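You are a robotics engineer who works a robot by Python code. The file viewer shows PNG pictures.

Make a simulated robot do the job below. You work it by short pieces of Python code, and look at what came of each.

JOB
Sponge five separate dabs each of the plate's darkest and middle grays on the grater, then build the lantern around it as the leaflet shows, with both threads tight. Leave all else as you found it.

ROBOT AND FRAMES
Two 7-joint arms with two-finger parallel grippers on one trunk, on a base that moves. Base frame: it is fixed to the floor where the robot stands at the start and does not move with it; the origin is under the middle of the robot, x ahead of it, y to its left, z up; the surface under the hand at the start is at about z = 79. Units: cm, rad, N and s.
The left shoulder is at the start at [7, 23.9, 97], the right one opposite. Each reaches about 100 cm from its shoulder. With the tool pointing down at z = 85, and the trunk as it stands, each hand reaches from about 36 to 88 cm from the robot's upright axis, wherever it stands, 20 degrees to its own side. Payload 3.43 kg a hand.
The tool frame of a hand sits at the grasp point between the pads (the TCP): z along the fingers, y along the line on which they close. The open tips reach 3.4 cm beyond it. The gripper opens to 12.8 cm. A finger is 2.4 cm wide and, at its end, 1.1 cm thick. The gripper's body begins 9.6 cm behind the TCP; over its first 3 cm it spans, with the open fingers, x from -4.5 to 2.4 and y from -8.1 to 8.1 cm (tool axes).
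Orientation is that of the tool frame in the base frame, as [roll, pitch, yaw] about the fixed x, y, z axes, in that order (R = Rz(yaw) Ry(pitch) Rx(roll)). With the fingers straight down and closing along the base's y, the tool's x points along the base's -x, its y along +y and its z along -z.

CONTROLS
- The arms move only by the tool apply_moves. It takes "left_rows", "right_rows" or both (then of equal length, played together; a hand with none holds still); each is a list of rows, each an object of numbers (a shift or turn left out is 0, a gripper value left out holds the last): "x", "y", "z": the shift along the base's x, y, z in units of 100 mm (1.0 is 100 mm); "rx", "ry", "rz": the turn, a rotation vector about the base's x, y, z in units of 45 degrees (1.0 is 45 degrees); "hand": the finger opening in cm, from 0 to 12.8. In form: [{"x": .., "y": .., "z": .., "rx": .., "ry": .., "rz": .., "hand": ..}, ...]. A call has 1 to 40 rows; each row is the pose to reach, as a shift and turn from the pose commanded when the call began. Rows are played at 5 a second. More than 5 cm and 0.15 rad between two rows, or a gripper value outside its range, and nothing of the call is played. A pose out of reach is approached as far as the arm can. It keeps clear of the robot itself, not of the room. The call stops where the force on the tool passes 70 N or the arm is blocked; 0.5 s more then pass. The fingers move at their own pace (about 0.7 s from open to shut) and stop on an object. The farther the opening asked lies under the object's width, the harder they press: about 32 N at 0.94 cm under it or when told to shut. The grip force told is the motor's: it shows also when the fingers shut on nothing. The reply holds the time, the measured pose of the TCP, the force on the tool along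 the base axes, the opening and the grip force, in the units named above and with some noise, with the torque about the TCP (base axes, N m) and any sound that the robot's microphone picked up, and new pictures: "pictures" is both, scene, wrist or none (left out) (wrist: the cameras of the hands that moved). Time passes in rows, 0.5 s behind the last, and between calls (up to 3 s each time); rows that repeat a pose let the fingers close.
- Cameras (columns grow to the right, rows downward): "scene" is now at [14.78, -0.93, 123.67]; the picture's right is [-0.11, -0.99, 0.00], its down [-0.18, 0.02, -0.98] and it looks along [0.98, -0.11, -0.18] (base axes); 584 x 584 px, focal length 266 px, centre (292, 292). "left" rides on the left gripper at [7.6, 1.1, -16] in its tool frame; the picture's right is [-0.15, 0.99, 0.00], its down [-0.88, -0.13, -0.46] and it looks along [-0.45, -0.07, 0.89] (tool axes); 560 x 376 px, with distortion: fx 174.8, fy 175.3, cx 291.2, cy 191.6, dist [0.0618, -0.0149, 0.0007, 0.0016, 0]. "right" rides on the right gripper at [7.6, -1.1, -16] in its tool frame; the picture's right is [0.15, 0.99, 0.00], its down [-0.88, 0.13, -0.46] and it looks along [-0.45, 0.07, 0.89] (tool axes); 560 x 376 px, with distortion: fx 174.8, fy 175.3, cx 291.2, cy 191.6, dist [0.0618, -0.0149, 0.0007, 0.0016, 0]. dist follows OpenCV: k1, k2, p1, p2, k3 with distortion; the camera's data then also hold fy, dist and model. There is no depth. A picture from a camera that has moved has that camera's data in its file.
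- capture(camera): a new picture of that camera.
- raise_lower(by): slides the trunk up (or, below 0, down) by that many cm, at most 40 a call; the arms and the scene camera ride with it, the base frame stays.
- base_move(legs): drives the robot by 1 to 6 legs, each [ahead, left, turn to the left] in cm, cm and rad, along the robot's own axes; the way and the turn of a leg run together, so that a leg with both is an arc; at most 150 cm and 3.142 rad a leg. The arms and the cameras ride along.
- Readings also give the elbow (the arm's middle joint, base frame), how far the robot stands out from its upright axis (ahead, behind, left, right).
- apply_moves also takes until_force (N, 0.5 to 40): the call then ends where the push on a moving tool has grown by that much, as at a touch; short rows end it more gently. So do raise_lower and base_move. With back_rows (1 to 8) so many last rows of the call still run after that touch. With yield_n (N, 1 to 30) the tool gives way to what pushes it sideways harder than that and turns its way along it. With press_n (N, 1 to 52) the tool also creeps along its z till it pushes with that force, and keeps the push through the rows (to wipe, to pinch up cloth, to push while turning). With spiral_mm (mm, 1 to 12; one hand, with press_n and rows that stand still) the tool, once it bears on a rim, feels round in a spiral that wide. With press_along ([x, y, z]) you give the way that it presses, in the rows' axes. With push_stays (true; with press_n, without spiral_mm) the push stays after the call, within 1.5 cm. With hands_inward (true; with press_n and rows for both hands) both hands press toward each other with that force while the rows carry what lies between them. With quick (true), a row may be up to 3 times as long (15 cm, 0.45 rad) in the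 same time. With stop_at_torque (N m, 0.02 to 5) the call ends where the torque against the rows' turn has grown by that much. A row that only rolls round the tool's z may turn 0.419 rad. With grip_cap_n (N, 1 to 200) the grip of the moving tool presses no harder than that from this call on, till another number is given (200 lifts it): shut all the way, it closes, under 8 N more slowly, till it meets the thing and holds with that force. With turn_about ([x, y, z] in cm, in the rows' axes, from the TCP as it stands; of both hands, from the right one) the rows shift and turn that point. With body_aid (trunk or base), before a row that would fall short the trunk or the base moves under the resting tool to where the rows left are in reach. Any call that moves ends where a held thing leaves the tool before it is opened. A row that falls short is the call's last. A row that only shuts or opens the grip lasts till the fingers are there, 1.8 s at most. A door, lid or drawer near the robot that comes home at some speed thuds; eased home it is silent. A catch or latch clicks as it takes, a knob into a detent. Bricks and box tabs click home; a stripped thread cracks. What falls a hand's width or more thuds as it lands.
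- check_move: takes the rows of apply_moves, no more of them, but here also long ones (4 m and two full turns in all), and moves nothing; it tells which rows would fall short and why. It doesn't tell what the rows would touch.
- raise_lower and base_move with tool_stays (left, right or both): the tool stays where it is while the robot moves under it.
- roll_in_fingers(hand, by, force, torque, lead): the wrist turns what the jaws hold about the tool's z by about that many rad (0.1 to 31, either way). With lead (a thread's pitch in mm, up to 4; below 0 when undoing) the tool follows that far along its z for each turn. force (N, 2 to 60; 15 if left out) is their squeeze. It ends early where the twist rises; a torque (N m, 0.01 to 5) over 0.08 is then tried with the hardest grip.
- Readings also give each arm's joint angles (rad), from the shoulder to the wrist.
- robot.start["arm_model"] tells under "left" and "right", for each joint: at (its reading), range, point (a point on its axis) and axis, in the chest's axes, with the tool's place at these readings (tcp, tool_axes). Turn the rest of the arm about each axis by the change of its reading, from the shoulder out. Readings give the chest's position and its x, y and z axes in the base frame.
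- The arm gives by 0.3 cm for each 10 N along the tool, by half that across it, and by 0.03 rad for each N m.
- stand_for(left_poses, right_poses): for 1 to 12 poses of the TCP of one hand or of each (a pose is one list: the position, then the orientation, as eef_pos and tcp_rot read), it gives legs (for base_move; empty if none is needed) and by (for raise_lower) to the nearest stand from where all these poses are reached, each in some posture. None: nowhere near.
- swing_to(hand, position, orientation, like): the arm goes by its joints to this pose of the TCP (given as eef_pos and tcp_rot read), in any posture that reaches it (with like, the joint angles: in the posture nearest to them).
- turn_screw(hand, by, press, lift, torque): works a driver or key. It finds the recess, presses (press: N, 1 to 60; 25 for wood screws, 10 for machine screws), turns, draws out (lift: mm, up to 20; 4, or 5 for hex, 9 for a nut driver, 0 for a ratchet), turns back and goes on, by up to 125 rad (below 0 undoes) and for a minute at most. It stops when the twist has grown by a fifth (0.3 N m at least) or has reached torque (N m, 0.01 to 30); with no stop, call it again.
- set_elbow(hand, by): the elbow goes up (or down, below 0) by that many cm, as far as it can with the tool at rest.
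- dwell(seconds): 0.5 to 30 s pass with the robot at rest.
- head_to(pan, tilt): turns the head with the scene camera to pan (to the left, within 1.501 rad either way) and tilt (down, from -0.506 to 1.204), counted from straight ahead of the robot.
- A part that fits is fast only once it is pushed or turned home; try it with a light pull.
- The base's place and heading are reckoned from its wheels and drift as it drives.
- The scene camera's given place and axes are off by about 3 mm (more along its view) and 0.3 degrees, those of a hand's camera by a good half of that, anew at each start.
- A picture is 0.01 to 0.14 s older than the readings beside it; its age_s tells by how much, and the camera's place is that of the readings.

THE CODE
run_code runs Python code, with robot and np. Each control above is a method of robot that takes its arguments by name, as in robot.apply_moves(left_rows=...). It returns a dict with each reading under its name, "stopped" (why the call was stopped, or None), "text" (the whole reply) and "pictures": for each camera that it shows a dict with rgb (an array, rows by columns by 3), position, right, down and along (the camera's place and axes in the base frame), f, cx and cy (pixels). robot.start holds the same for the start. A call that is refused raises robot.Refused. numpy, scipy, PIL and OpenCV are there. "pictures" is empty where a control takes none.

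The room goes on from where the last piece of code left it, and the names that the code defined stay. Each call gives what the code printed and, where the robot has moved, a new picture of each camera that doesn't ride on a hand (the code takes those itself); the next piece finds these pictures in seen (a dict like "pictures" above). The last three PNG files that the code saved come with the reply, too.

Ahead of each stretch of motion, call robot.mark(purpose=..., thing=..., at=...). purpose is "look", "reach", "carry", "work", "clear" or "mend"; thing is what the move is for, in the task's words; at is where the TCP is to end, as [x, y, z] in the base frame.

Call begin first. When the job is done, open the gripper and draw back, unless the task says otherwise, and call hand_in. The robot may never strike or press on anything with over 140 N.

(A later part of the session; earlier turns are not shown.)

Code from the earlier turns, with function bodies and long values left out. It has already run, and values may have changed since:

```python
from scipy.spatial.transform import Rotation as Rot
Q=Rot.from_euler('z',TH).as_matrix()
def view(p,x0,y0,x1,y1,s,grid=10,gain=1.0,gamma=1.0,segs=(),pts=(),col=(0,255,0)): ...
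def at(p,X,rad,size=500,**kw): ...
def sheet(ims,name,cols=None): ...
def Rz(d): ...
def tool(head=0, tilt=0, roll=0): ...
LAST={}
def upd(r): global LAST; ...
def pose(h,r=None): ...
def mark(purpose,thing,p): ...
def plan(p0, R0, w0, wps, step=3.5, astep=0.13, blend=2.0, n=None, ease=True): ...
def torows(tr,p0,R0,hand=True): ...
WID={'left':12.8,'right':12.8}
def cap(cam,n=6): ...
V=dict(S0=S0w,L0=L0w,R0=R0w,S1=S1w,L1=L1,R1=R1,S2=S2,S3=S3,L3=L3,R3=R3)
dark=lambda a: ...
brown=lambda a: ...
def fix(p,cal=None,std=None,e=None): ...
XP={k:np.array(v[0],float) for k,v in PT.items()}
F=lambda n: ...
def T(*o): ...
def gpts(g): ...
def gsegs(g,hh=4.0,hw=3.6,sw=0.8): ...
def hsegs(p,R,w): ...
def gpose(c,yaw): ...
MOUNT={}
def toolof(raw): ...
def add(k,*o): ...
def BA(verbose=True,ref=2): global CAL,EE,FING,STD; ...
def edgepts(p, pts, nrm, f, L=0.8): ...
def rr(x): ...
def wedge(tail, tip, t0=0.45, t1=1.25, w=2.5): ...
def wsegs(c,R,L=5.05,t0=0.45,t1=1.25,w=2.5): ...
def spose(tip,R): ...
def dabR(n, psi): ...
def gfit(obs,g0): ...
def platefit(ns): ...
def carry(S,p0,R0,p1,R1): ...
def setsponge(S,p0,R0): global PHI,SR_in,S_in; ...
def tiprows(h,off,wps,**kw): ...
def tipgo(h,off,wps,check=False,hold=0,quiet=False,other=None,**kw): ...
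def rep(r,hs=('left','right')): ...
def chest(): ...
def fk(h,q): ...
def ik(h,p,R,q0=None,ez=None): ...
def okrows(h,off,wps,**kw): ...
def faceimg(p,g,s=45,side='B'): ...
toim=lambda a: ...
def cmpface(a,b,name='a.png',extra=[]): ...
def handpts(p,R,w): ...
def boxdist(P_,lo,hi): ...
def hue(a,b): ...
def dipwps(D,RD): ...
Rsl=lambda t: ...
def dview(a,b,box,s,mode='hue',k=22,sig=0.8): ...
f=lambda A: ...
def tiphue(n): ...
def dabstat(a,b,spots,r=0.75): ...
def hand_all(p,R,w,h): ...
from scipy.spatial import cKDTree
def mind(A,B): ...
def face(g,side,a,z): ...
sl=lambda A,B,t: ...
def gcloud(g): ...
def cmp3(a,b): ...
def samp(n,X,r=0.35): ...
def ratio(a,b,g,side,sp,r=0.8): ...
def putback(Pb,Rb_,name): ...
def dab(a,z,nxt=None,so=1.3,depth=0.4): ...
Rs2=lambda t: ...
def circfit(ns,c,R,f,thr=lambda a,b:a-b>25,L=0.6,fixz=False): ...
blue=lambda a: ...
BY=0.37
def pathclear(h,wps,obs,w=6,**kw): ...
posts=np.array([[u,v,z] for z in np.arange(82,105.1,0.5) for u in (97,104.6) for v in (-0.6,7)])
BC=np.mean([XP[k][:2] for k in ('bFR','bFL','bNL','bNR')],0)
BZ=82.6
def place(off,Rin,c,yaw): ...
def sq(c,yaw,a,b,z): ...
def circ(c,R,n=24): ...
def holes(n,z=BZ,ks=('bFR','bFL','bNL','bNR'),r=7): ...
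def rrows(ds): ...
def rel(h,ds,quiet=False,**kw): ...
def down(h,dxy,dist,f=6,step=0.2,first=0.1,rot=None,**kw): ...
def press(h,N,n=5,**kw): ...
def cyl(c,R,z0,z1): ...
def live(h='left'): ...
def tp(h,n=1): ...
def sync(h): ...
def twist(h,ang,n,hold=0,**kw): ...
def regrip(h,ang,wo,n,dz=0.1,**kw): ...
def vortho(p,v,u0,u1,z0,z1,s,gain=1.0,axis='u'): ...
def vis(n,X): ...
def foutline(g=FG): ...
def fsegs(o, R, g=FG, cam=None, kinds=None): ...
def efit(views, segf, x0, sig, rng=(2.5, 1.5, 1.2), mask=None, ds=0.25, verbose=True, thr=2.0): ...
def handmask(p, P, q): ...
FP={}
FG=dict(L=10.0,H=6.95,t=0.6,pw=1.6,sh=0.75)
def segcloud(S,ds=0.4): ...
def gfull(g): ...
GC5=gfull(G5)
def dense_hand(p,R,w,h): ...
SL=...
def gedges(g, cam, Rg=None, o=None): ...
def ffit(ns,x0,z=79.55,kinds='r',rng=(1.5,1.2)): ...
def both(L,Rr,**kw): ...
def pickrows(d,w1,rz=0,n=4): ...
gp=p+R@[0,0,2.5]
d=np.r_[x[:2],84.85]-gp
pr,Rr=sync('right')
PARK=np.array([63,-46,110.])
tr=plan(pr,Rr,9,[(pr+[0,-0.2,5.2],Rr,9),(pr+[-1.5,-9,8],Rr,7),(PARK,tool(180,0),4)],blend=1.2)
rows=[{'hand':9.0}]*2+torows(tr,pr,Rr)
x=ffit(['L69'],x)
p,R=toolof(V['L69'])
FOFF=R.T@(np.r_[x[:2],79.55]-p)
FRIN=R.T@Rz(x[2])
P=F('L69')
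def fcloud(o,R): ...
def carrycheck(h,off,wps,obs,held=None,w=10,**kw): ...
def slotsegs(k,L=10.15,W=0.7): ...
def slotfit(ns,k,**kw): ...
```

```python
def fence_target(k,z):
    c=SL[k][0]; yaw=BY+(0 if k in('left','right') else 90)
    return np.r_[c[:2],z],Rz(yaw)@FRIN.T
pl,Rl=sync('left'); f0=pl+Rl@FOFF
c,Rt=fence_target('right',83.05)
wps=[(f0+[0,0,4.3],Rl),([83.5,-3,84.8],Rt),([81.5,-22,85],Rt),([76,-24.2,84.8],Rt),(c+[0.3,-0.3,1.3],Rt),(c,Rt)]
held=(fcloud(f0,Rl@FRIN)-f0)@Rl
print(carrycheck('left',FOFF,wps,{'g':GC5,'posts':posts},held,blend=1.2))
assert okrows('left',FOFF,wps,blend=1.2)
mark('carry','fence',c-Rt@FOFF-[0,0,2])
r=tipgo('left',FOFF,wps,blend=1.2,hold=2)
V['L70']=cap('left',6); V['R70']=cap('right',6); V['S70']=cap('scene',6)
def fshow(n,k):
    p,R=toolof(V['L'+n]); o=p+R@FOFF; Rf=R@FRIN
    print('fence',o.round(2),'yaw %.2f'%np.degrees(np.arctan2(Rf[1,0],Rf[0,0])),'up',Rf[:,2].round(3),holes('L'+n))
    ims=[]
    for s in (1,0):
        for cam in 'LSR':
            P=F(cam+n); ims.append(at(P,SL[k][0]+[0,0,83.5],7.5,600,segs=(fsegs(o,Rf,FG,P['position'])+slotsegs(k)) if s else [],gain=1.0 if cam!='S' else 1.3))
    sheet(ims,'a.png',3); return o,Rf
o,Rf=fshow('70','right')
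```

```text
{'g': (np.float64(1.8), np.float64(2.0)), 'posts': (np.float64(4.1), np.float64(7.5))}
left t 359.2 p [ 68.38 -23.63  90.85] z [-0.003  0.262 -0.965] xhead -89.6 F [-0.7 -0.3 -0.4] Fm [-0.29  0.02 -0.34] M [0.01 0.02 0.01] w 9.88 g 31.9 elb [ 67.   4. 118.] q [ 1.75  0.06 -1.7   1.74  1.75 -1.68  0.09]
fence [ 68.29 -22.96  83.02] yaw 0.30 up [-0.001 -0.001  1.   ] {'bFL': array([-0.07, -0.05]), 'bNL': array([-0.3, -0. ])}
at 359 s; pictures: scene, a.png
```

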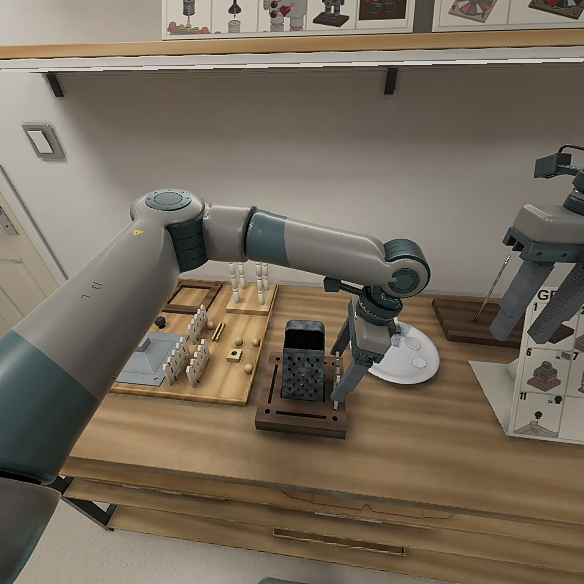

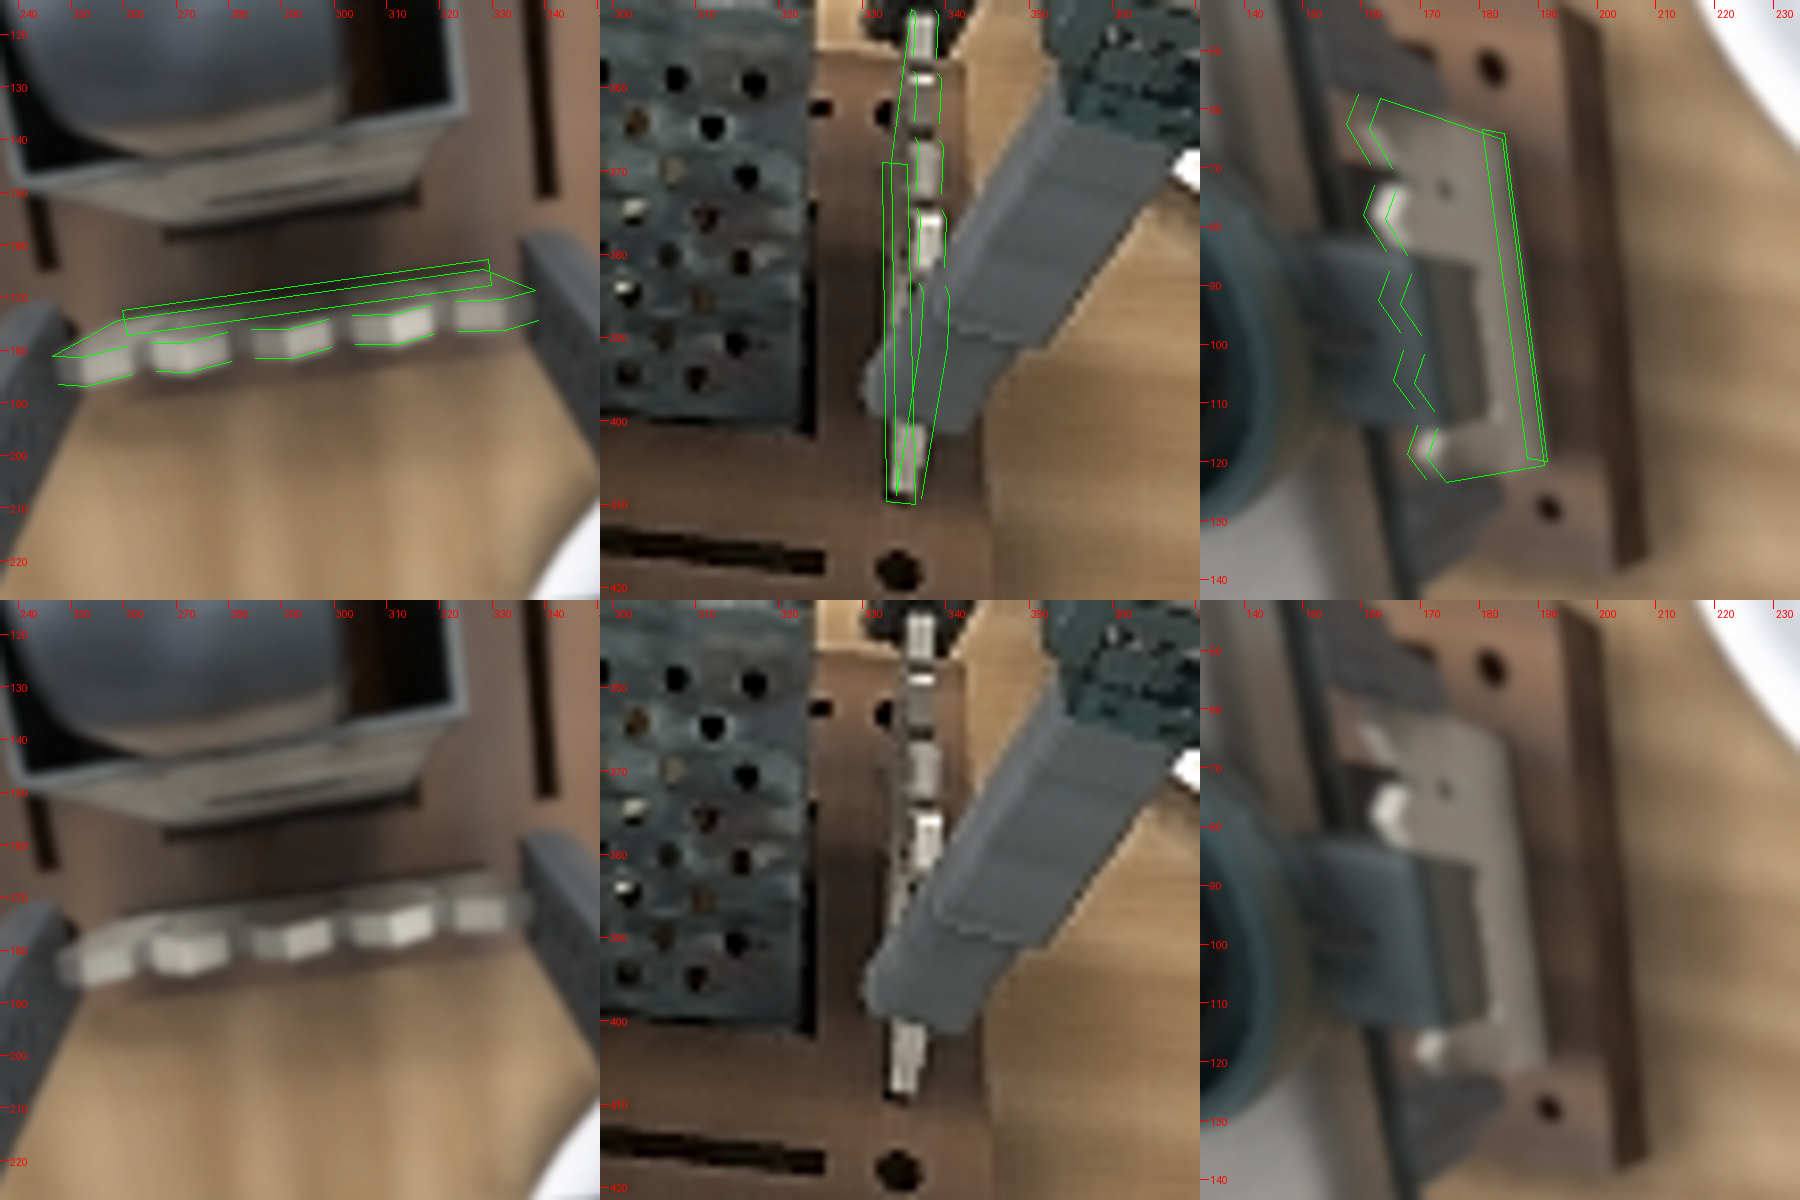

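```python
from scipy.spatial import ConvexHull
def hull(P,m=0.15):
    e=ConvexHull(P).equations.copy(); e[:,3]-=m; return e
def hidden(cam,P,hulls):
    out=np.zeros(len(P),bool); D=cam-P
    for e in hulls:
        a=P@e[:,:3].T+e[:,3]; b_=D@e[:,:3].T
        with np.errstate(divide='ignore',invalid='ignore'): t=-a/b_
        lo=np.where(b_<0,t,-np.inf).max(1); hi=np.where(b_>0,t,np.inf).min(1)
        out|=(np.maximum(lo,0.005)<np.minimum(hi,1))
    return out
def boxpts(o,R,x,y,z): return np.array([o+R@[a,b_,c] for a in x for b_ in y for c in z])
def handhulls(p,R,w,h):
    H=[hull(boxpts(p,R,(-1.3,1.3),(s*w/2,s*(w/2+2.1)),(-9.6,3.4))) for s in (-1,1)]
    H.append(hull(boxpts(p,R,(-4.5,2.6),(-8.1,8.1),(-9.6,-16)))); H.append(hull(boxpts(p,R,(-5.5,5.5),(-5.5,5.5),(-16,-30))))
    H.append(hull(boxpts(p+R@MOUNT[h][0],R,(-5,3),(-2.5,2.5),(-3.5,2)))); return H
def fhull(o,R): return hull(boxpts(o,R,(-5,5),(-.3,.3),(0,6.95)),0.2)
OCC={'grater':hull(np.vstack([GC5]),0.3)}
def occmask(extra=(),skip=()):
    def m(p,P,q):
        H=[v for k,v in OCC.items() if k not in skip]+list(extra)
        for h in ('left','right'):
            if p['cam']!=h: H+=handhulls(*p[h+'_pose'],p[h+'_w'],h)
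        return handmask(p,P,q)&~hidden(p['position'],P,H)
    return m
def basesegs(x,p,slots=('near','far','left','right'),hs=('bFL','bFR','bNL','bNR')):
    S=[]; C=np.r_[BC[:2],0]
    for k in slots:
        s=slotsegs(k,10.08,0.6)[0]; S+=[[a,b_] for a,b_ in zip(s[:-1],s[1:])]
    for k in hs:
        s=circ(XP[k],0.5,12); S+=[[a,b_] for a,b_ in zip(s[:-1],s[1:])]
    Z=Rz(x[2]); t=np.r_[x[:2],0]
    return [[Z@(a-C)+C+t,Z@(b_-C)+C+t] for a,b_ in S]
def basefit(n,extra=(),slots=('near','far','left','right'),hs=('bFL','bFR','bNL','bNR'),**kw):
    return efit([F(n)],lambda x,p:basesegs(x,p,slots,hs),[0,0,0],[.3,.3,0.4],rng=(1.6,1.1),ds=0.12,mask=occmask(extra),**kw)
def heldfit(n,o,Rf,kinds=None,skip=(),**kw):
    return efit([F(n)],lambda x,p:fsegs(o+[x[0],x[1],0],Rz(x[2])@Rf,FG,p['position'],kinds),[0,0,0],[.2,.2,.4],rng=(1.3,1.0),ds=0.2,mask=occmask(skip=skip),**kw)
for cam in 'LSR':
    n=cam+'70'; print(n); xb=basefit(n,[fhull(o,Rf)]); xf=heldfit(n,o,Rf); xf2=heldfit(n,o,Rf,'be')
    print('   fence - slot',(o[:2]+xf[:2]-SL['right'][0][:2]-xb[:2]).round(2),(o[:2]+xf2[:2]-SL['right'][0][:2]-xb[:2]).round(2))
```

```text
L70
fit [-0.065 -0.057 -0.049] res 0.10 [234]
fit [-0.016 -0.002 -0.026] res 0.17 [156]
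fit [-0.019 -0.025 -0.331] res 0.11 [72]
   fence - slot [-0.1 -0.1] [-0.11 -0.13]
S70
fit [-0.026  0.033 -0.087] res 0.18 [481]
fit [0.627 0.078 0.029] res 0.12 [81]
fit [ 0.44   0.072 -0.302] res 0.15 [47]
   fence - slot [ 0.5  -0.11] [ 0.31 -0.12]
R70
fit [-0.015 -0.222 -0.026] res 0.42 [48]
fit [ 0.013 -0.094  0.491] res 0.11 [72]
fit [ 0.013 -0.094  0.491] res 0.11 [72]
   fence - slot [-0.13 -0.03] [-0.13 -0.03]
at 359 s; pictures: none, as the robot has not moved
```

```python
r=down('left',(0.11,0.11),2.6,f=4,step=0.2,first=0.08)
p,R=tp('left'); print(p+R@FOFF)
```

```text
left t 360.7 p [ 68.55 -23.38  90.39] z [-0.003  0.262 -0.965] xhead -89.6 F [ 0.7 -0.2  0.1]  M [ 0.02 -0.    0.02] w 9.88 g 32.1 elb [ 68.   4. 118.] q [ 1.74  0.07 -1.71  1.74  1.74 -1.68  0.09]
  >> ["stopped in row 5 (left hand): the force on the tool changed by as much as was asked; the commanded pose now lies on the row's line, as far along as the tool got"]
[ 68.513 -22.747  82.577]
at 361 s; pictures: scene
```

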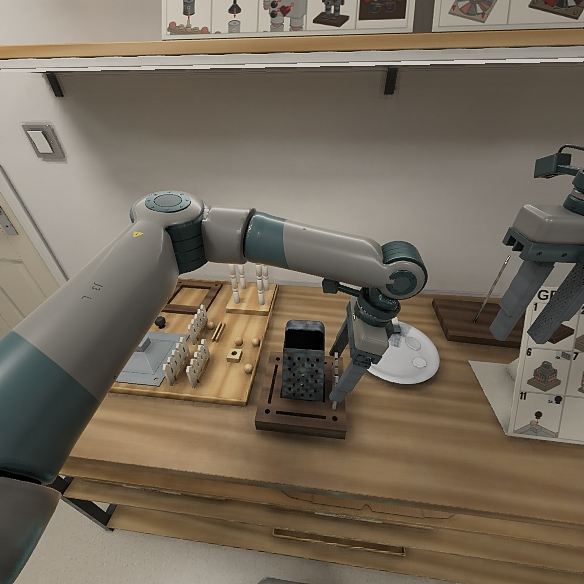

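```python
def fmeas(n,k,cams='LSR',slots=('near','far','left','right')):
    for cam,c in zip('LSR',('left','scene','right')): V[cam+n]=cap(c,6)
    o,Rf=fshow(n,k); out={}
    for cam in cams:
        m=cam+n; xb=basefit(m,[fhull(o,Rf)],slots=slots,verbose=False); xf=heldfit(m,o,Rf,verbose=False); xf2=heldfit(m,o,Rf,'be',verbose=False)
        yaw=(np.degrees(np.arctan2(Rf[1,0],Rf[0,0]))-BY+45)%90-45
        out[cam]=np.r_[o[:2]+xf[:2]-SL[k][0][:2]-xb[:2],yaw+xf[2]-xb[2]]
        print(m,'base',xb.round(2),'held',xf.round(2),xf2.round(2),'fence - slot',out[cam].round(2),(o[:2]+xf2[:2]-SL[k][0][:2]-xb[:2]).round(2))
    return out
e=fmeas('71','right')
```

```text
fence [ 68.51 -22.75  82.58] yaw 0.34 up [-0.002 -0.     1.   ] {'bFL': array([-0.03, -0.07])}
L71 base [-0.01 -0.08  0.06] held [-0.01  0.    0.02] [ 0.07 -0.01 -0.33] fence - slot [ 0.07  0.14 -0.07] [0.14 0.13]
S71 base [-0.02  0.04 -0.1 ] held [-0.55  0.17 -0.74] [-0.59  0.19 -0.65] fence - slot [-0.46  0.18 -0.66] [-0.5  0.2]
R71 base [ 0.02 -0.05 -0.46] held [-0.06 -0.01  0.58] [-0.06 -0.01  0.58] fence - slot [-0.01  0.1   1.02] [-0.01  0.1 ]
at 361 s; pictures: a.png
```

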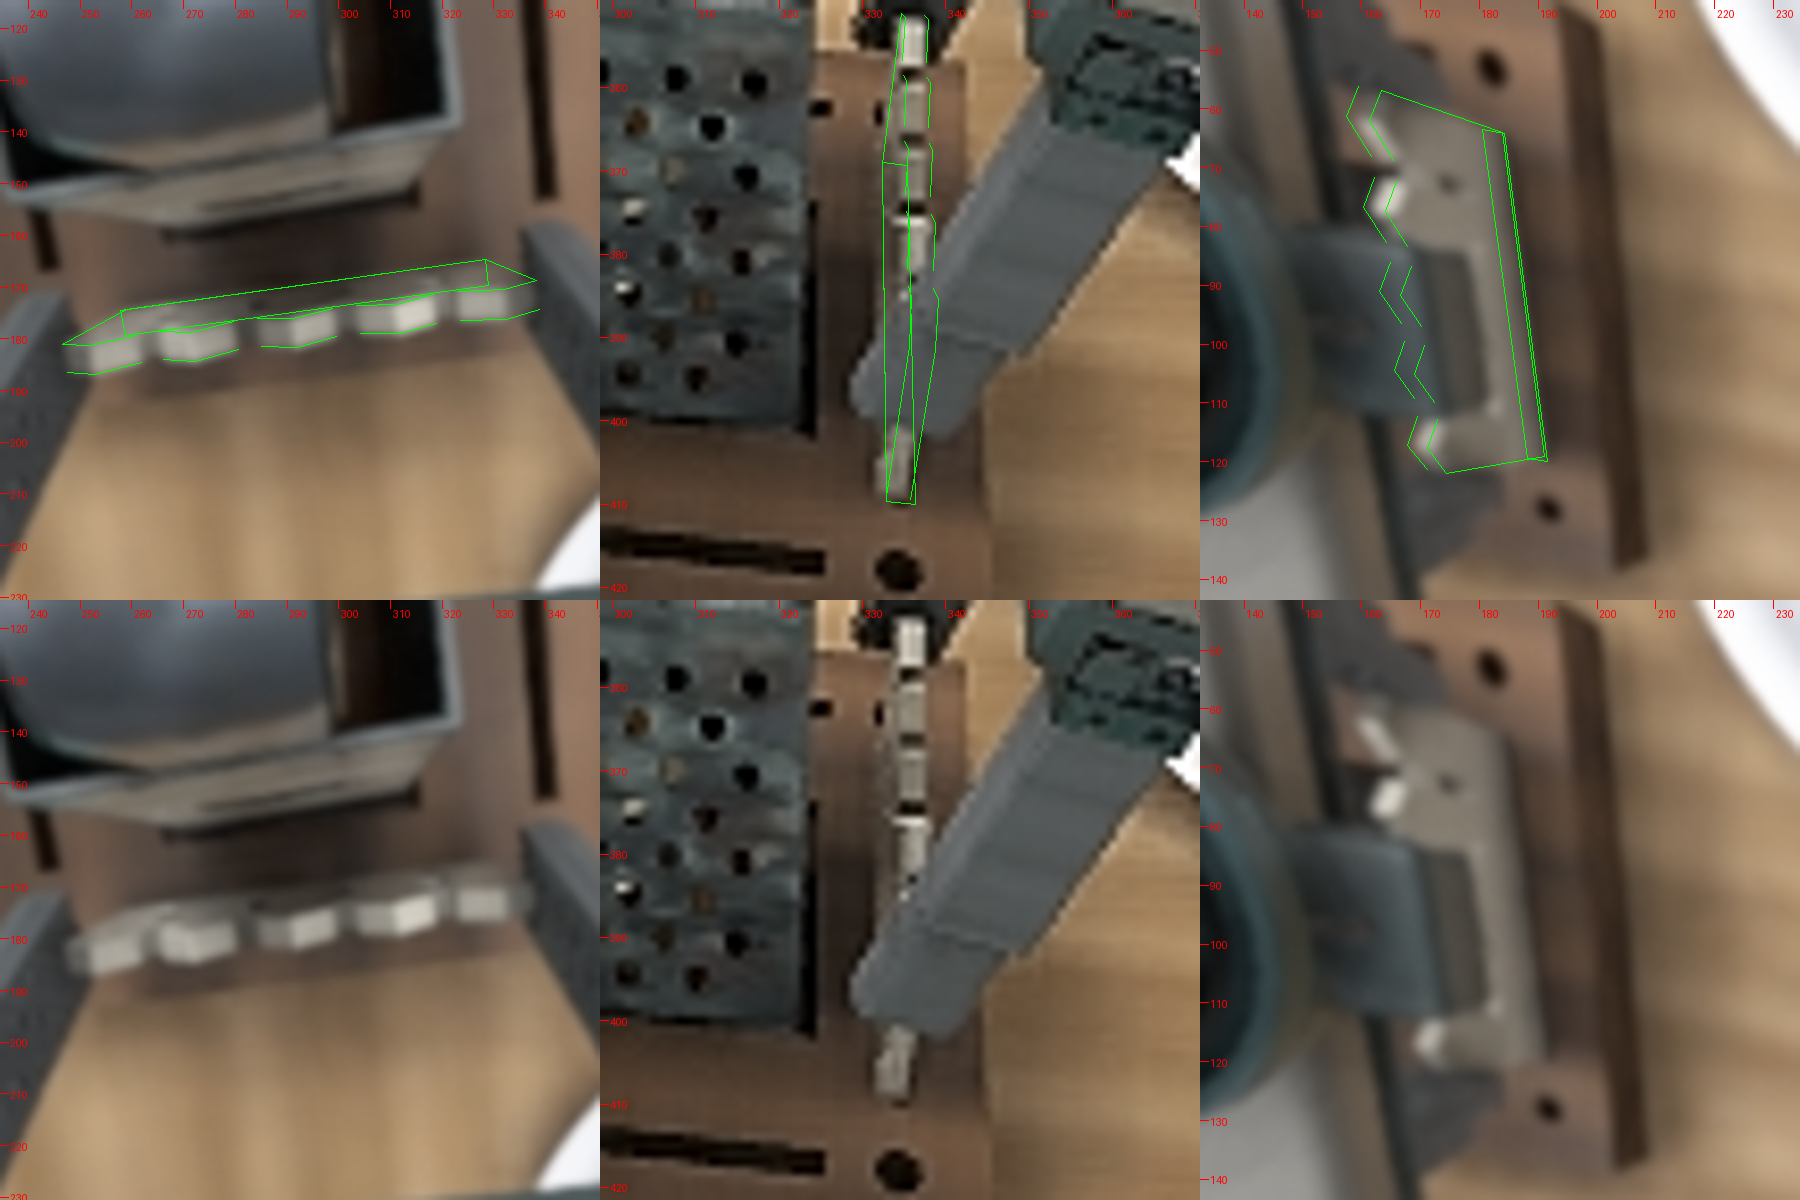

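```python
ds=[(-0.09,-0.15,0.06)]*2+[(-0.09,-0.15,-z) for z in np.r_[0.08,np.arange(0.25,2.3,0.22)]]
r=rel('left',ds,until_force=5)
p,R=tp('left'); print(p+R@FOFF)
```

```text
left t 364.0 p [ 68.42 -23.42  88.57] z [-0.003  0.262 -0.965] xhead -89.6 F [ 0.7 -0.7  0.9]  M [-0.   -0.01 -0.02] w 9.88 g 31.9 elb [ 68.   4. 117.] q [ 1.72  0.06 -1.73  1.74  1.71 -1.67  0.09]
  >> ["stopped in row 13 (left hand): the force on the tool changed by as much as was asked; the commanded pose now lies on the row's line, as far along as the tool got"]
[ 68.456 -22.813  80.757]
at 364 s; pictures: scene
```

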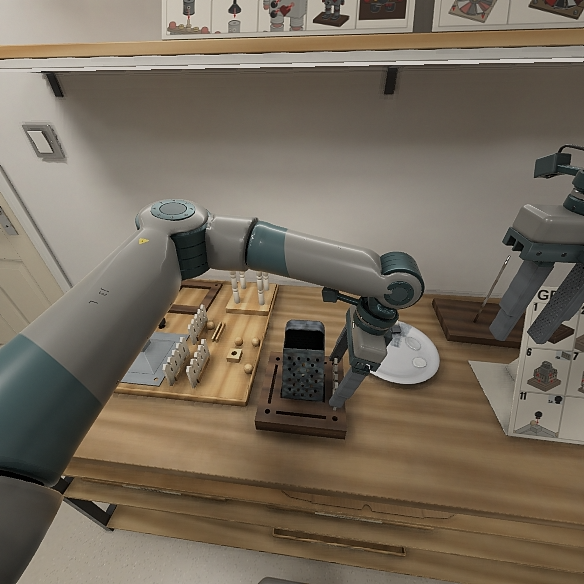

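```python
mark('work','fence',tp('left')[0])
r=press('left',18,6,press_along=[0,0,-1])
p,R=tp('left'); print(p+R@FOFF)
V['S72']=cap('scene',4); V['L72']=cap('left',4); V['R72']=cap('right',4)
o,Rf=fshow('72','right')
```

```text
left t 365.4 p [ 68.41 -23.46  88.55] z [-0.003  0.264 -0.965] xhead -89.5 F [ 0.8  0.1 16.5] Fm [ 0.64  0.76 15.54] M [0.11 0.12 0.  ] w 9.88 g 32.0 elb [ 68.   4. 117.] q [ 1.71  0.06 -1.73  1.74  1.71 -1.67  0.09]
   moved [-0.01 -0.04 -0.02]
[ 68.517 -22.811  80.741]
fence [ 68.52 -22.81  80.74] yaw 0.33 up [-0.001 -0.003  1.   ] {'bFL': array([ 0.04, -0.03])}
at 365 s; pictures: scene, a.png
```

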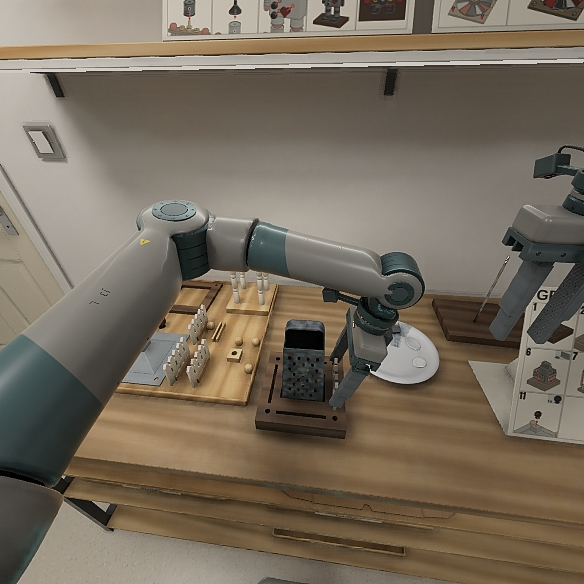

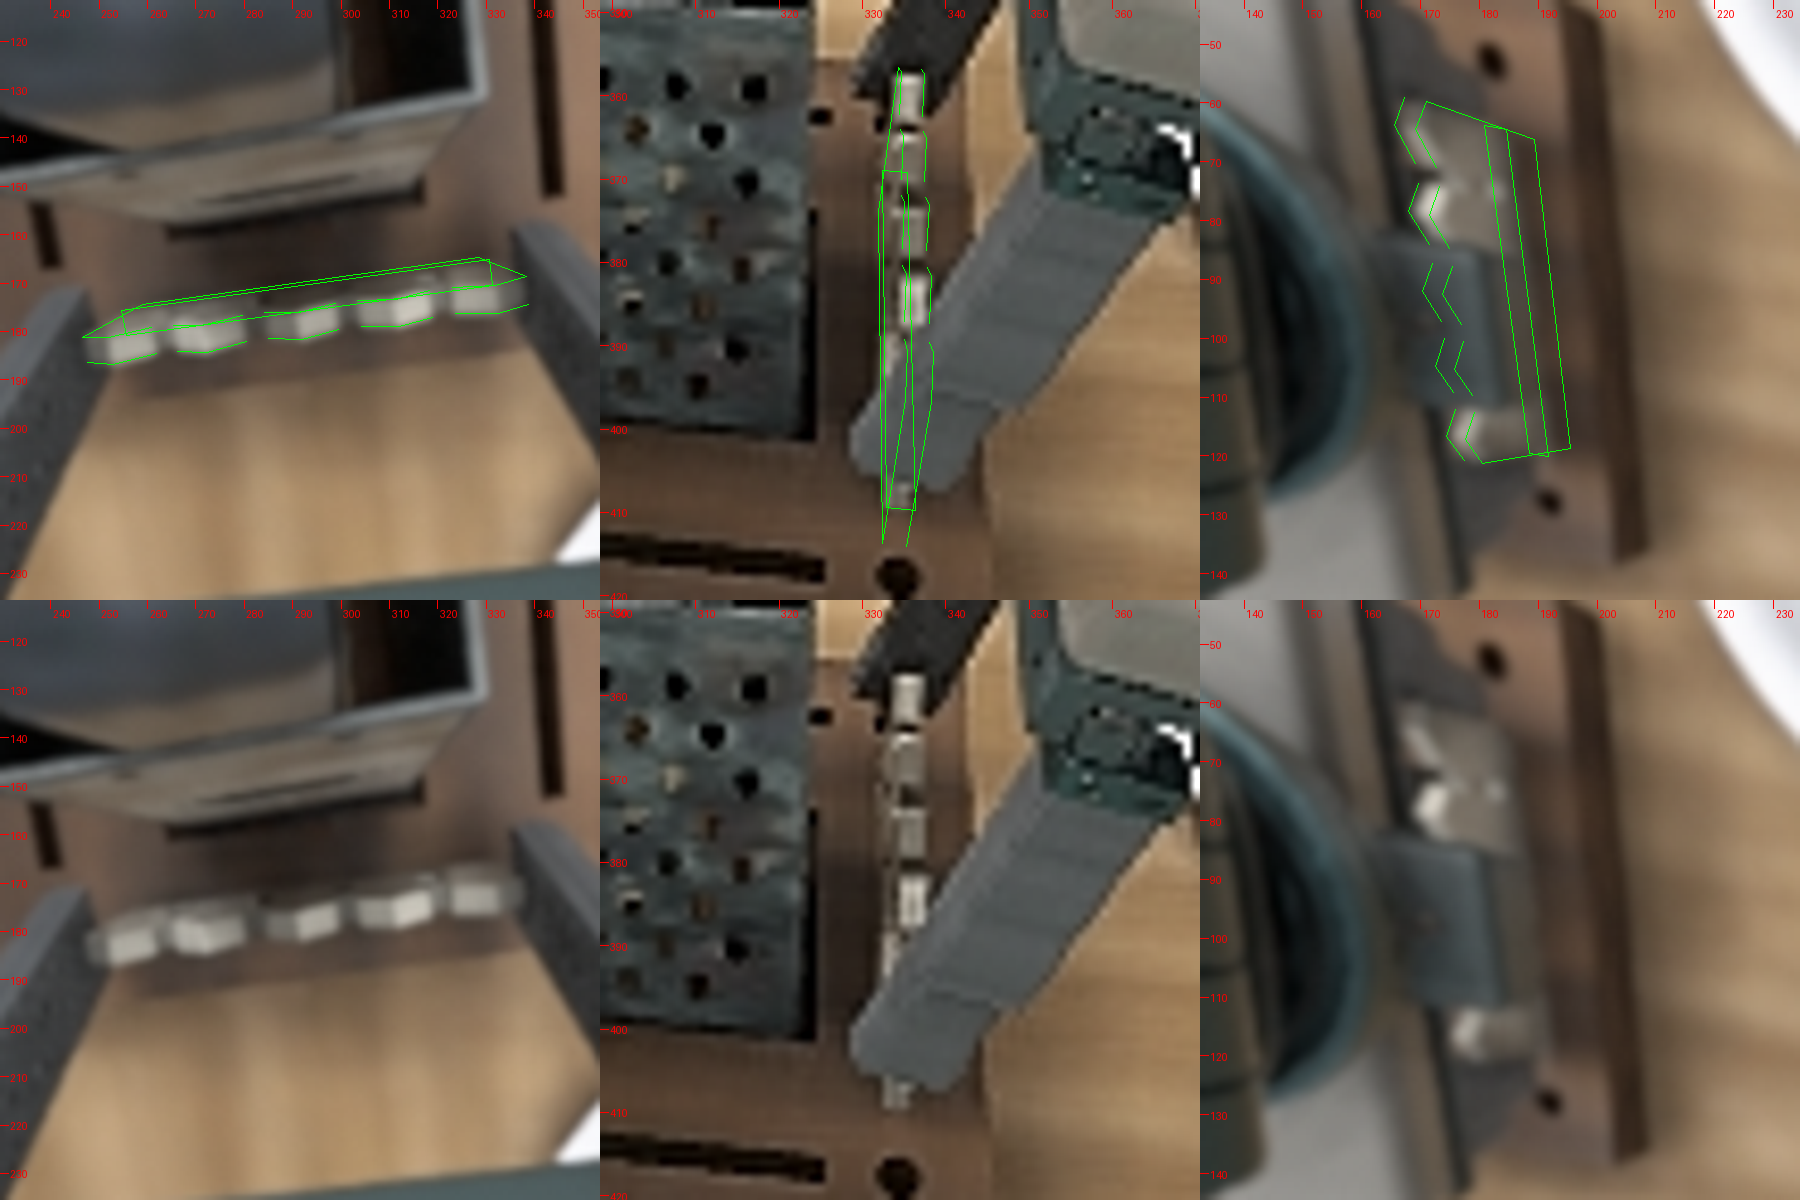

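```python
r=rel('left',[(0,0,0.5),(0,0,0.85),(0,0,0.85),(0,0,0.85),(0,0,0.85)])
p,R=tp('left'); print(p+R@FOFF)
```

```text
left t 366.5 p [ 68.63 -23.38  88.76] z [-0.003  0.26  -0.966] xhead -89.6 F [ 0.4 -0.7  0.4] Fm [-0.76 -0.82 -0.89] M [-0.05  0.    0.01] w 9.88 g 32.6 elb [ 68.   4. 117.] q [ 1.71  0.06 -1.72  1.74  1.71 -1.67  0.09]
[ 68.545 -22.761  80.838]
at 367 s; pictures: scene
```

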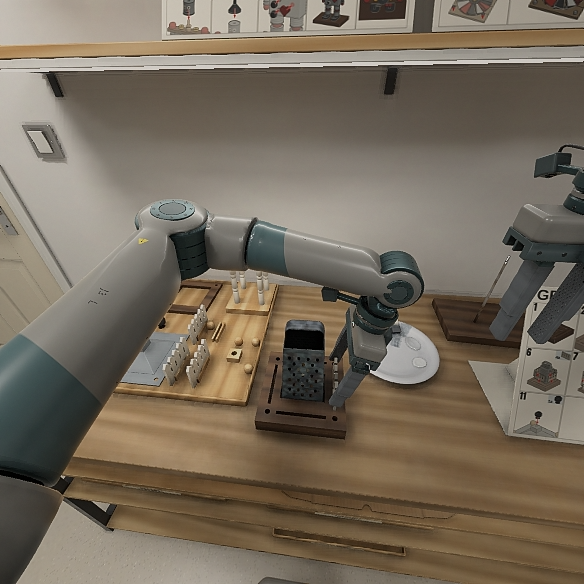

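```python
r=press('left',27,7,press_along=[0,0,-1])
p,R=tp('left'); print(p+R@FOFF)
```

```text
left t 368.1 p [ 68.43 -23.64  88.51] z [ 0.     0.266 -0.964] xhead -89.5 F [-0.4  0.8 25.8] Fm [-0.06  0.6  19.68] M [0.22 0.1  0.01] w 9.88 g 32.3 elb [ 68.   4. 116.] q [ 1.71  0.06 -1.73  1.73  1.7  -1.67  0.09]
   moved [-0.2  -0.25 -0.25]
[ 68.438 -22.824  80.612]
at 368 s; pictures: scene
```

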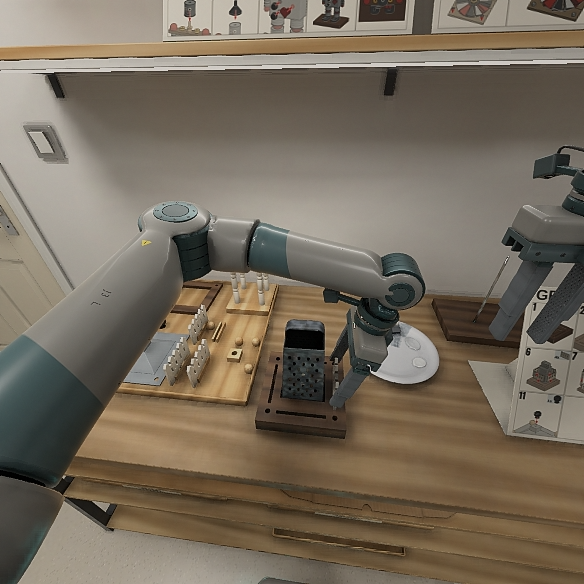

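```python
CMD={'left':None,'right':None}
def AM(**kw):
    r=robot.apply_moves(**kw)
    for h in ('left','right'):
        rows=kw.get(h+'_rows')
        if rows:
            if r['stopped'] or 'press_n' in kw or 'yield_n' in kw or CMD[h] is None: CMD[h]=None
            else:
                x=rows[-1]; d=Q.T@np.array([x.get(k,0) for k in 'xyz'])*10; w=Q.T@np.array([x.get(k,0) for k in ('rx','ry','rz')])*np.pi/4
                CMD[h]=(CMD[h][0]+d,Rot.from_rotvec(w).as_matrix()@CMD[h][1])
            for x in rows:
                if 'hand' in x: WID[h]=x['hand']
    return upd(r)
def cmd(h):
    if CMD[h] is None: CMD[h]=tp(h)
    return CMD[h]
def rel(h,ds,quiet=False,**kw):
    r=AM(**{h+'_rows':rrows(ds)},**kw)
    if not quiet: rep(r,h)
    return r
def prow(h,wps,off=np.zeros(3),pre=(),hold=0,**kw):
    # rows along waypoints of the point off; pre: relative rows played first
    p0,R0=cmd(h); p1=p0+(np.array(pre[-1][:3]) if pre else 0); w0=WID[h]
    for d in pre:
        if len(d)>3 and 'hand' in d[3]: w0=d[3]['hand']
    tr=plan(p1+R0@off,R0,w0,wps,**kw)
    rows=rrows(pre)+torows([(p-R@off,R,w) for p,R,w in tr],p0,R0,any(len(w)>2 and w[2] is not None for w in wps))
    return rows+[rows[-1]]*hold
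def run(h,rows,quiet=False,**kw):
    t=robot.check_move(**{h+'_rows':rows})['text']
    if 'every row' not in t: print('NOT RUN',t); raise SystemExit
    r=AM(**{h+'_rows':rows},**kw)
    if not quiet: rep(r,h)
    return r
def clear(h,rows,obs,off=None,held=None):
    p0,R0=cmd(h); w=max(LAST[h+'_width'],0); T_=[]
    for x in rows:
        d=Q.T@np.array([x.get(k,0) for k in 'xyz'])*10; R=Rot.from_rotvec(Q.T@np.array([x.get(k,0) for k in ('rx','ry','rz')])*np.pi/4).as_matrix()@R0
        if 'hand' in x and held is None: w=x['hand']
        T_.append((p0+d,R,w))
    T_=[((1-t)*a[0]+t*b_[0],sl(a[1],b_[1],t),(1-t)*a[2]+t*b_[2]) for a,b_ in zip(T_[:-1],T_[1:]) for t in (0.33,0.67,1)]
    out={}
    for k,o in obs.items():
        t=cKDTree(o); dh=[t.query(dense_hand(p,R,w,h))[0].min() for p,R,w in T_]
        out[k]=[round(float(min(dh)),1),int(np.argmin(dh))//3+1]
        if held is not None: dp=[t.query(p+held@R.T)[0].min() for p,R,w in T_]; out[k]+=[round(float(min(dp)),1),int(np.argmin(dp))//3+1]
    return out
def fence_at(k): return np.r_[SL[k][0][:2],80.75],Rz(BY+(0 if k in('left','right') else 90))
OCC['right']=fhull(*fence_at('right')); OB={'g':GC5,'posts':posts,'right':fcloud(*fence_at('right'))}
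mark('clear','fence',p+[0,0,5])
r=rel('left',[(0,0,0.6),(0,0,1.0),(0,0,1.0,{'hand':10.9}),(0,0,1.0)])
pl,Rl=cmd('left')
RF=tool(-90+0.5,-15); tf=np.r_[FP['D'][:2],84.85+3.2]-RF@[0,0,2.5]
wps=[(pl+[0,-0.6,4.3],Rl,10.9),([77,-24.5,93.5],RF,11.2),([83,-18,93.8],RF,11.4),(tf+[-0.3,-4,2.8],RF,11.4),(tf,RF,11.4)]
rows=prow('left',wps,blend=1.3,hold=2); print(len(rows),clear('left',rows,OB))
mark('reach','fence',tf-[0,0,3.2])
r=run('left',rows)
V['L73']=cap('left',6); V['S73']=cap('scene',4)
x=ffit(['L73'],FP['D']); p,R=toolof(V['L73']); print(p,CMD['left'][0],holes('L73',ks=('rNR','rFR','fNR','rFL','fNL')))
P=F('L73'); sheet([at(P,np.r_[FP['D'][:2],85],7.5,700,segs=fsegs(np.r_[x[:2],79.55],Rz(x[2]),FG,P['position'])),at(F('S73'),[68.4,-16,86],14,700,gain=1.3)],'a.png')
```

```text
left t 369.1 p [ 68.48 -23.29  88.49] z [-0.     0.259 -0.966] xhead -89.6 F [-0.2  0.1 -0.7] Fm [-0.21 -0.19 -0.42] M [0.02 0.01 0.  ] w 10.88 g 0.0 elb [ 68.   4. 117.] q [ 1.71  0.07 -1.72  1.75  1.7  -1.67  0.09]
20 {'g': [0.9, 5], 'posts': [4.0, 17], 'right': [0.5, 1]}
left t 374.0 p [84.92 14.41 90.24] z [-0.003  0.262 -0.965] xhead -89.6 F [-0.4 -0.2  0.4] Fm [-0.14  0.03  0.14] M [ 0.04 -0.01 -0.03] w 11.38 g 0.1 elb [ 59.  30. 117.] q [ 1.74  0.72 -1.79  1.55  1.52 -1.66 -0.75]
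fit [84.803 15.027  0.437] res 0.12 [80]
[84.925 14.159 90.36 ] [84.788 14.472 90.465] {'rNR': array([-0.05, -0.18]), 'rFR': array([-0.03, -0.14]), 'fNR': array([ 0.13, -0.1 ]), 'rFL': array([-0.02, -0.12]), 'fNL': array([-0.02, -0.17])}
at 374 s; pictures: scene, a.png
```

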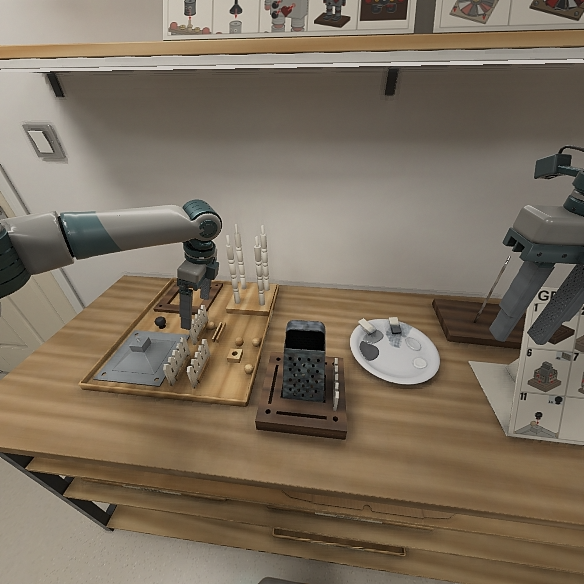

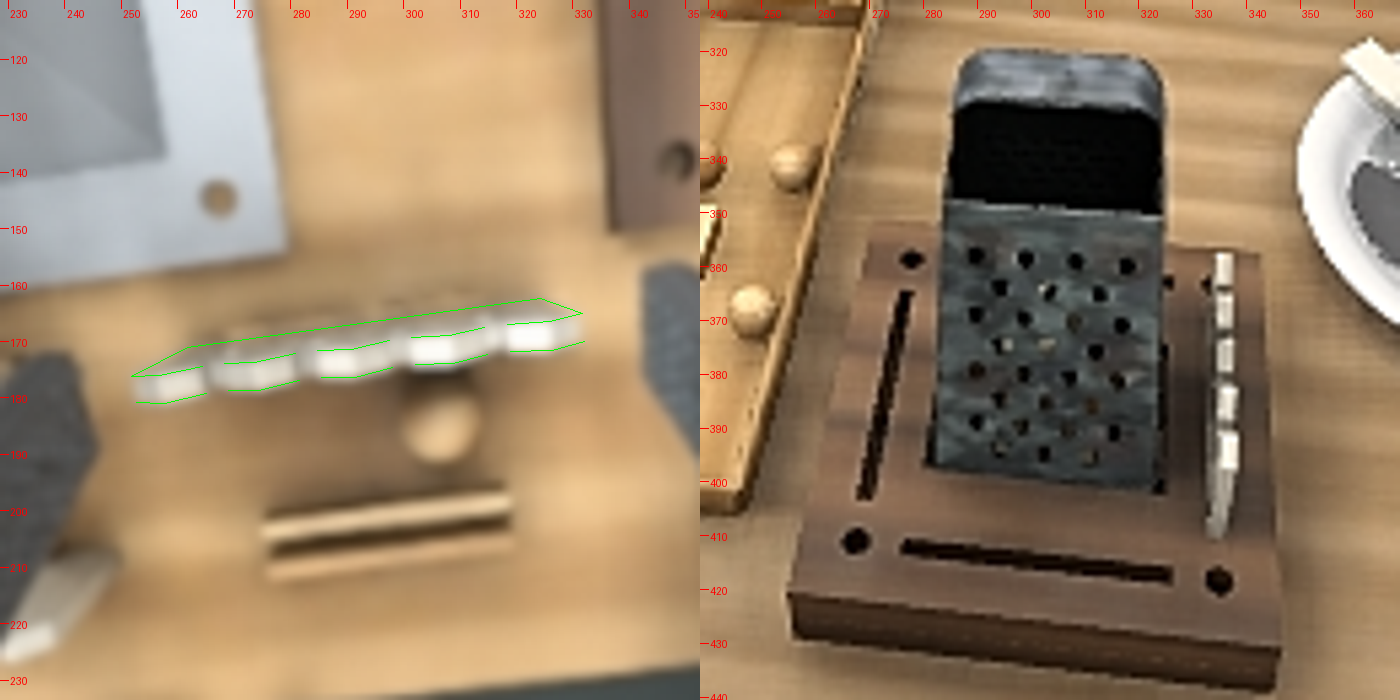

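```python
def fpick(k,n,x):
    global FOFF,FRIN
    p,R=toolof(V['L'+n]); pc,Rc_=cmd('left')
    d=0.6*(np.r_[x[:2],84.85]-p-R@[0,0,2.5])+0.4*(np.r_[FP[k][:2],84.85]-pc-Rc_@[0,0,2.5]); print(d)
    r=rel('left',pickrows(d,10.6))
    V['L'+n+'b']=cap('left',6)
    x=ffit(['L'+n+'b'],x); p,R=toolof(V['L'+n+'b'])
    FOFF=R.T@(np.r_[x[:2],79.55]-p); FOFF[1]=0.5*FOFF[1]; FRIN=R.T@Rz(x[2]); print(p,CMD['left'][0],FOFF,FRIN.round(3).tolist())
    return (fcloud(np.r_[x[:2],79.55],Rz(x[2]))-p)@R
for k in 'AB': OB[k]=fcloud(np.r_[FP[k][:2],79.55],Rz(FP[k][2]))
held=fpick('D','73',x)
pl,Rl=cmd('left'); f0=pl+Rl@FOFF
c,Rt=fence_target('far',82.9)
wps=[(f0+[0,0,4.6],Rl),([84,3,85],sl(Rl,Rt,0.2)),([82,-9,85.3],sl(Rl,Rt,0.75)),(c+[1.8,0.8,2.8],Rt),(c+[0,0,2.2],Rt),(c,Rt)]
rows=prow('left',wps,FOFF,blend=1.0); print(len(rows),clear('left',rows,OB,held=held))
```

```text
[-0.069  0.129 -3.138]
left t 376.4 p [84.76 14.45 87.33] z [-0.008  0.258 -0.966] xhead -89.5 F [-0.5  1.3 -0.4] Fm [-0.24 -0.19  0.27] M [ 0.01  0.02 -0.02] w 9.9 g 31.9 elb [ 59.  31. 115.] q [ 1.7   0.72 -1.8   1.55  1.49 -1.62 -0.74]
fit [84.758 15.102  0.352] res 0.12 [76]
[84.73  14.355 87.257] [84.719 14.601 87.327] [-1.284  0.033  7.636] [[0.0, 0.966, 0.26], [1.0, 0.001, -0.004], [-0.004, 0.26, -0.966]]
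18 {'g': [2.7, 17, 3.3, 17], 'posts': [2.8, 4, 7.9, 4], 'right': [1.0, 17, 2.3, 17], 'A': [3.3, 3, 2.8, 3], 'B': [2.0, 1, 3.1, 2]}
at 376 s; pictures: scene
```

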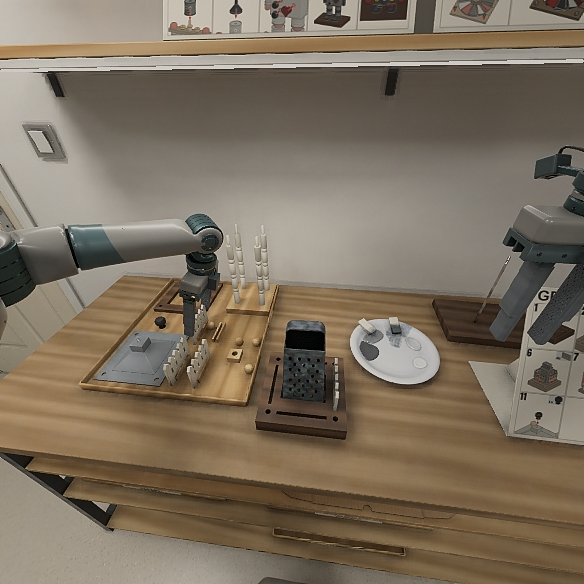

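```python
def nudge(h,g=0.3):
    if CMD[h] is not None:
        m=0.5*(pose(h)[0]+tp(h)[0]); CMD[h]=(CMD[h][0]+g*(m-CMD[h][0]),CMD[h][1])
nudge('left',0.8)
pl,Rl=cmd('left'); wps[0]=(pl+Rl@FOFF+[0,0,4.6],Rl)
rows=prow('left',wps,FOFF,blend=1.0,hold=1)
mark('carry','fence',c-Rt@FOFF-[0,0,2.1])
r=run('left',rows)
e=fmeas('74','far',cams='LR',slots=('near','far','left'))
print(CMD['left'][0]+CMD['left'][1]@FOFF)
```

```text
left t 381.0 p [ 75.98 -15.97  90.59] z [-0.261 -0.008 -0.965] xhead 0.1 F [-0.2 -0.7 -0.8]  M [ 0.04 -0.02  0.05] w 9.9 g 32.2 elb [ 66.  15. 116.] q [ 1.7   0.31 -1.71  1.53  1.95 -1.56  1.19]
fence [ 75.35 -16.07  82.91] yaw 90.25 up [0.    0.003 1.   ] {'bFR': array([0.05, 0.26])}
L74 base [ 0.12 -0.08  0.12] held [0.01 0.05 0.13] [ 0.08 -0.11 -0.11] fence - slot [ 0.04  0.01 -0.11] [ 0.11 -0.15]
R74 base [ 0.01 -0.21 -0.1 ] held [-0.1   0.16 -0.3 ] [-0.09  0.14 -0.12] fence - slot [ 0.04  0.26 -0.33] [0.06 0.24]
[ 75.195 -15.955  82.9  ]
at 381 s; pictures: scene, a.png
```

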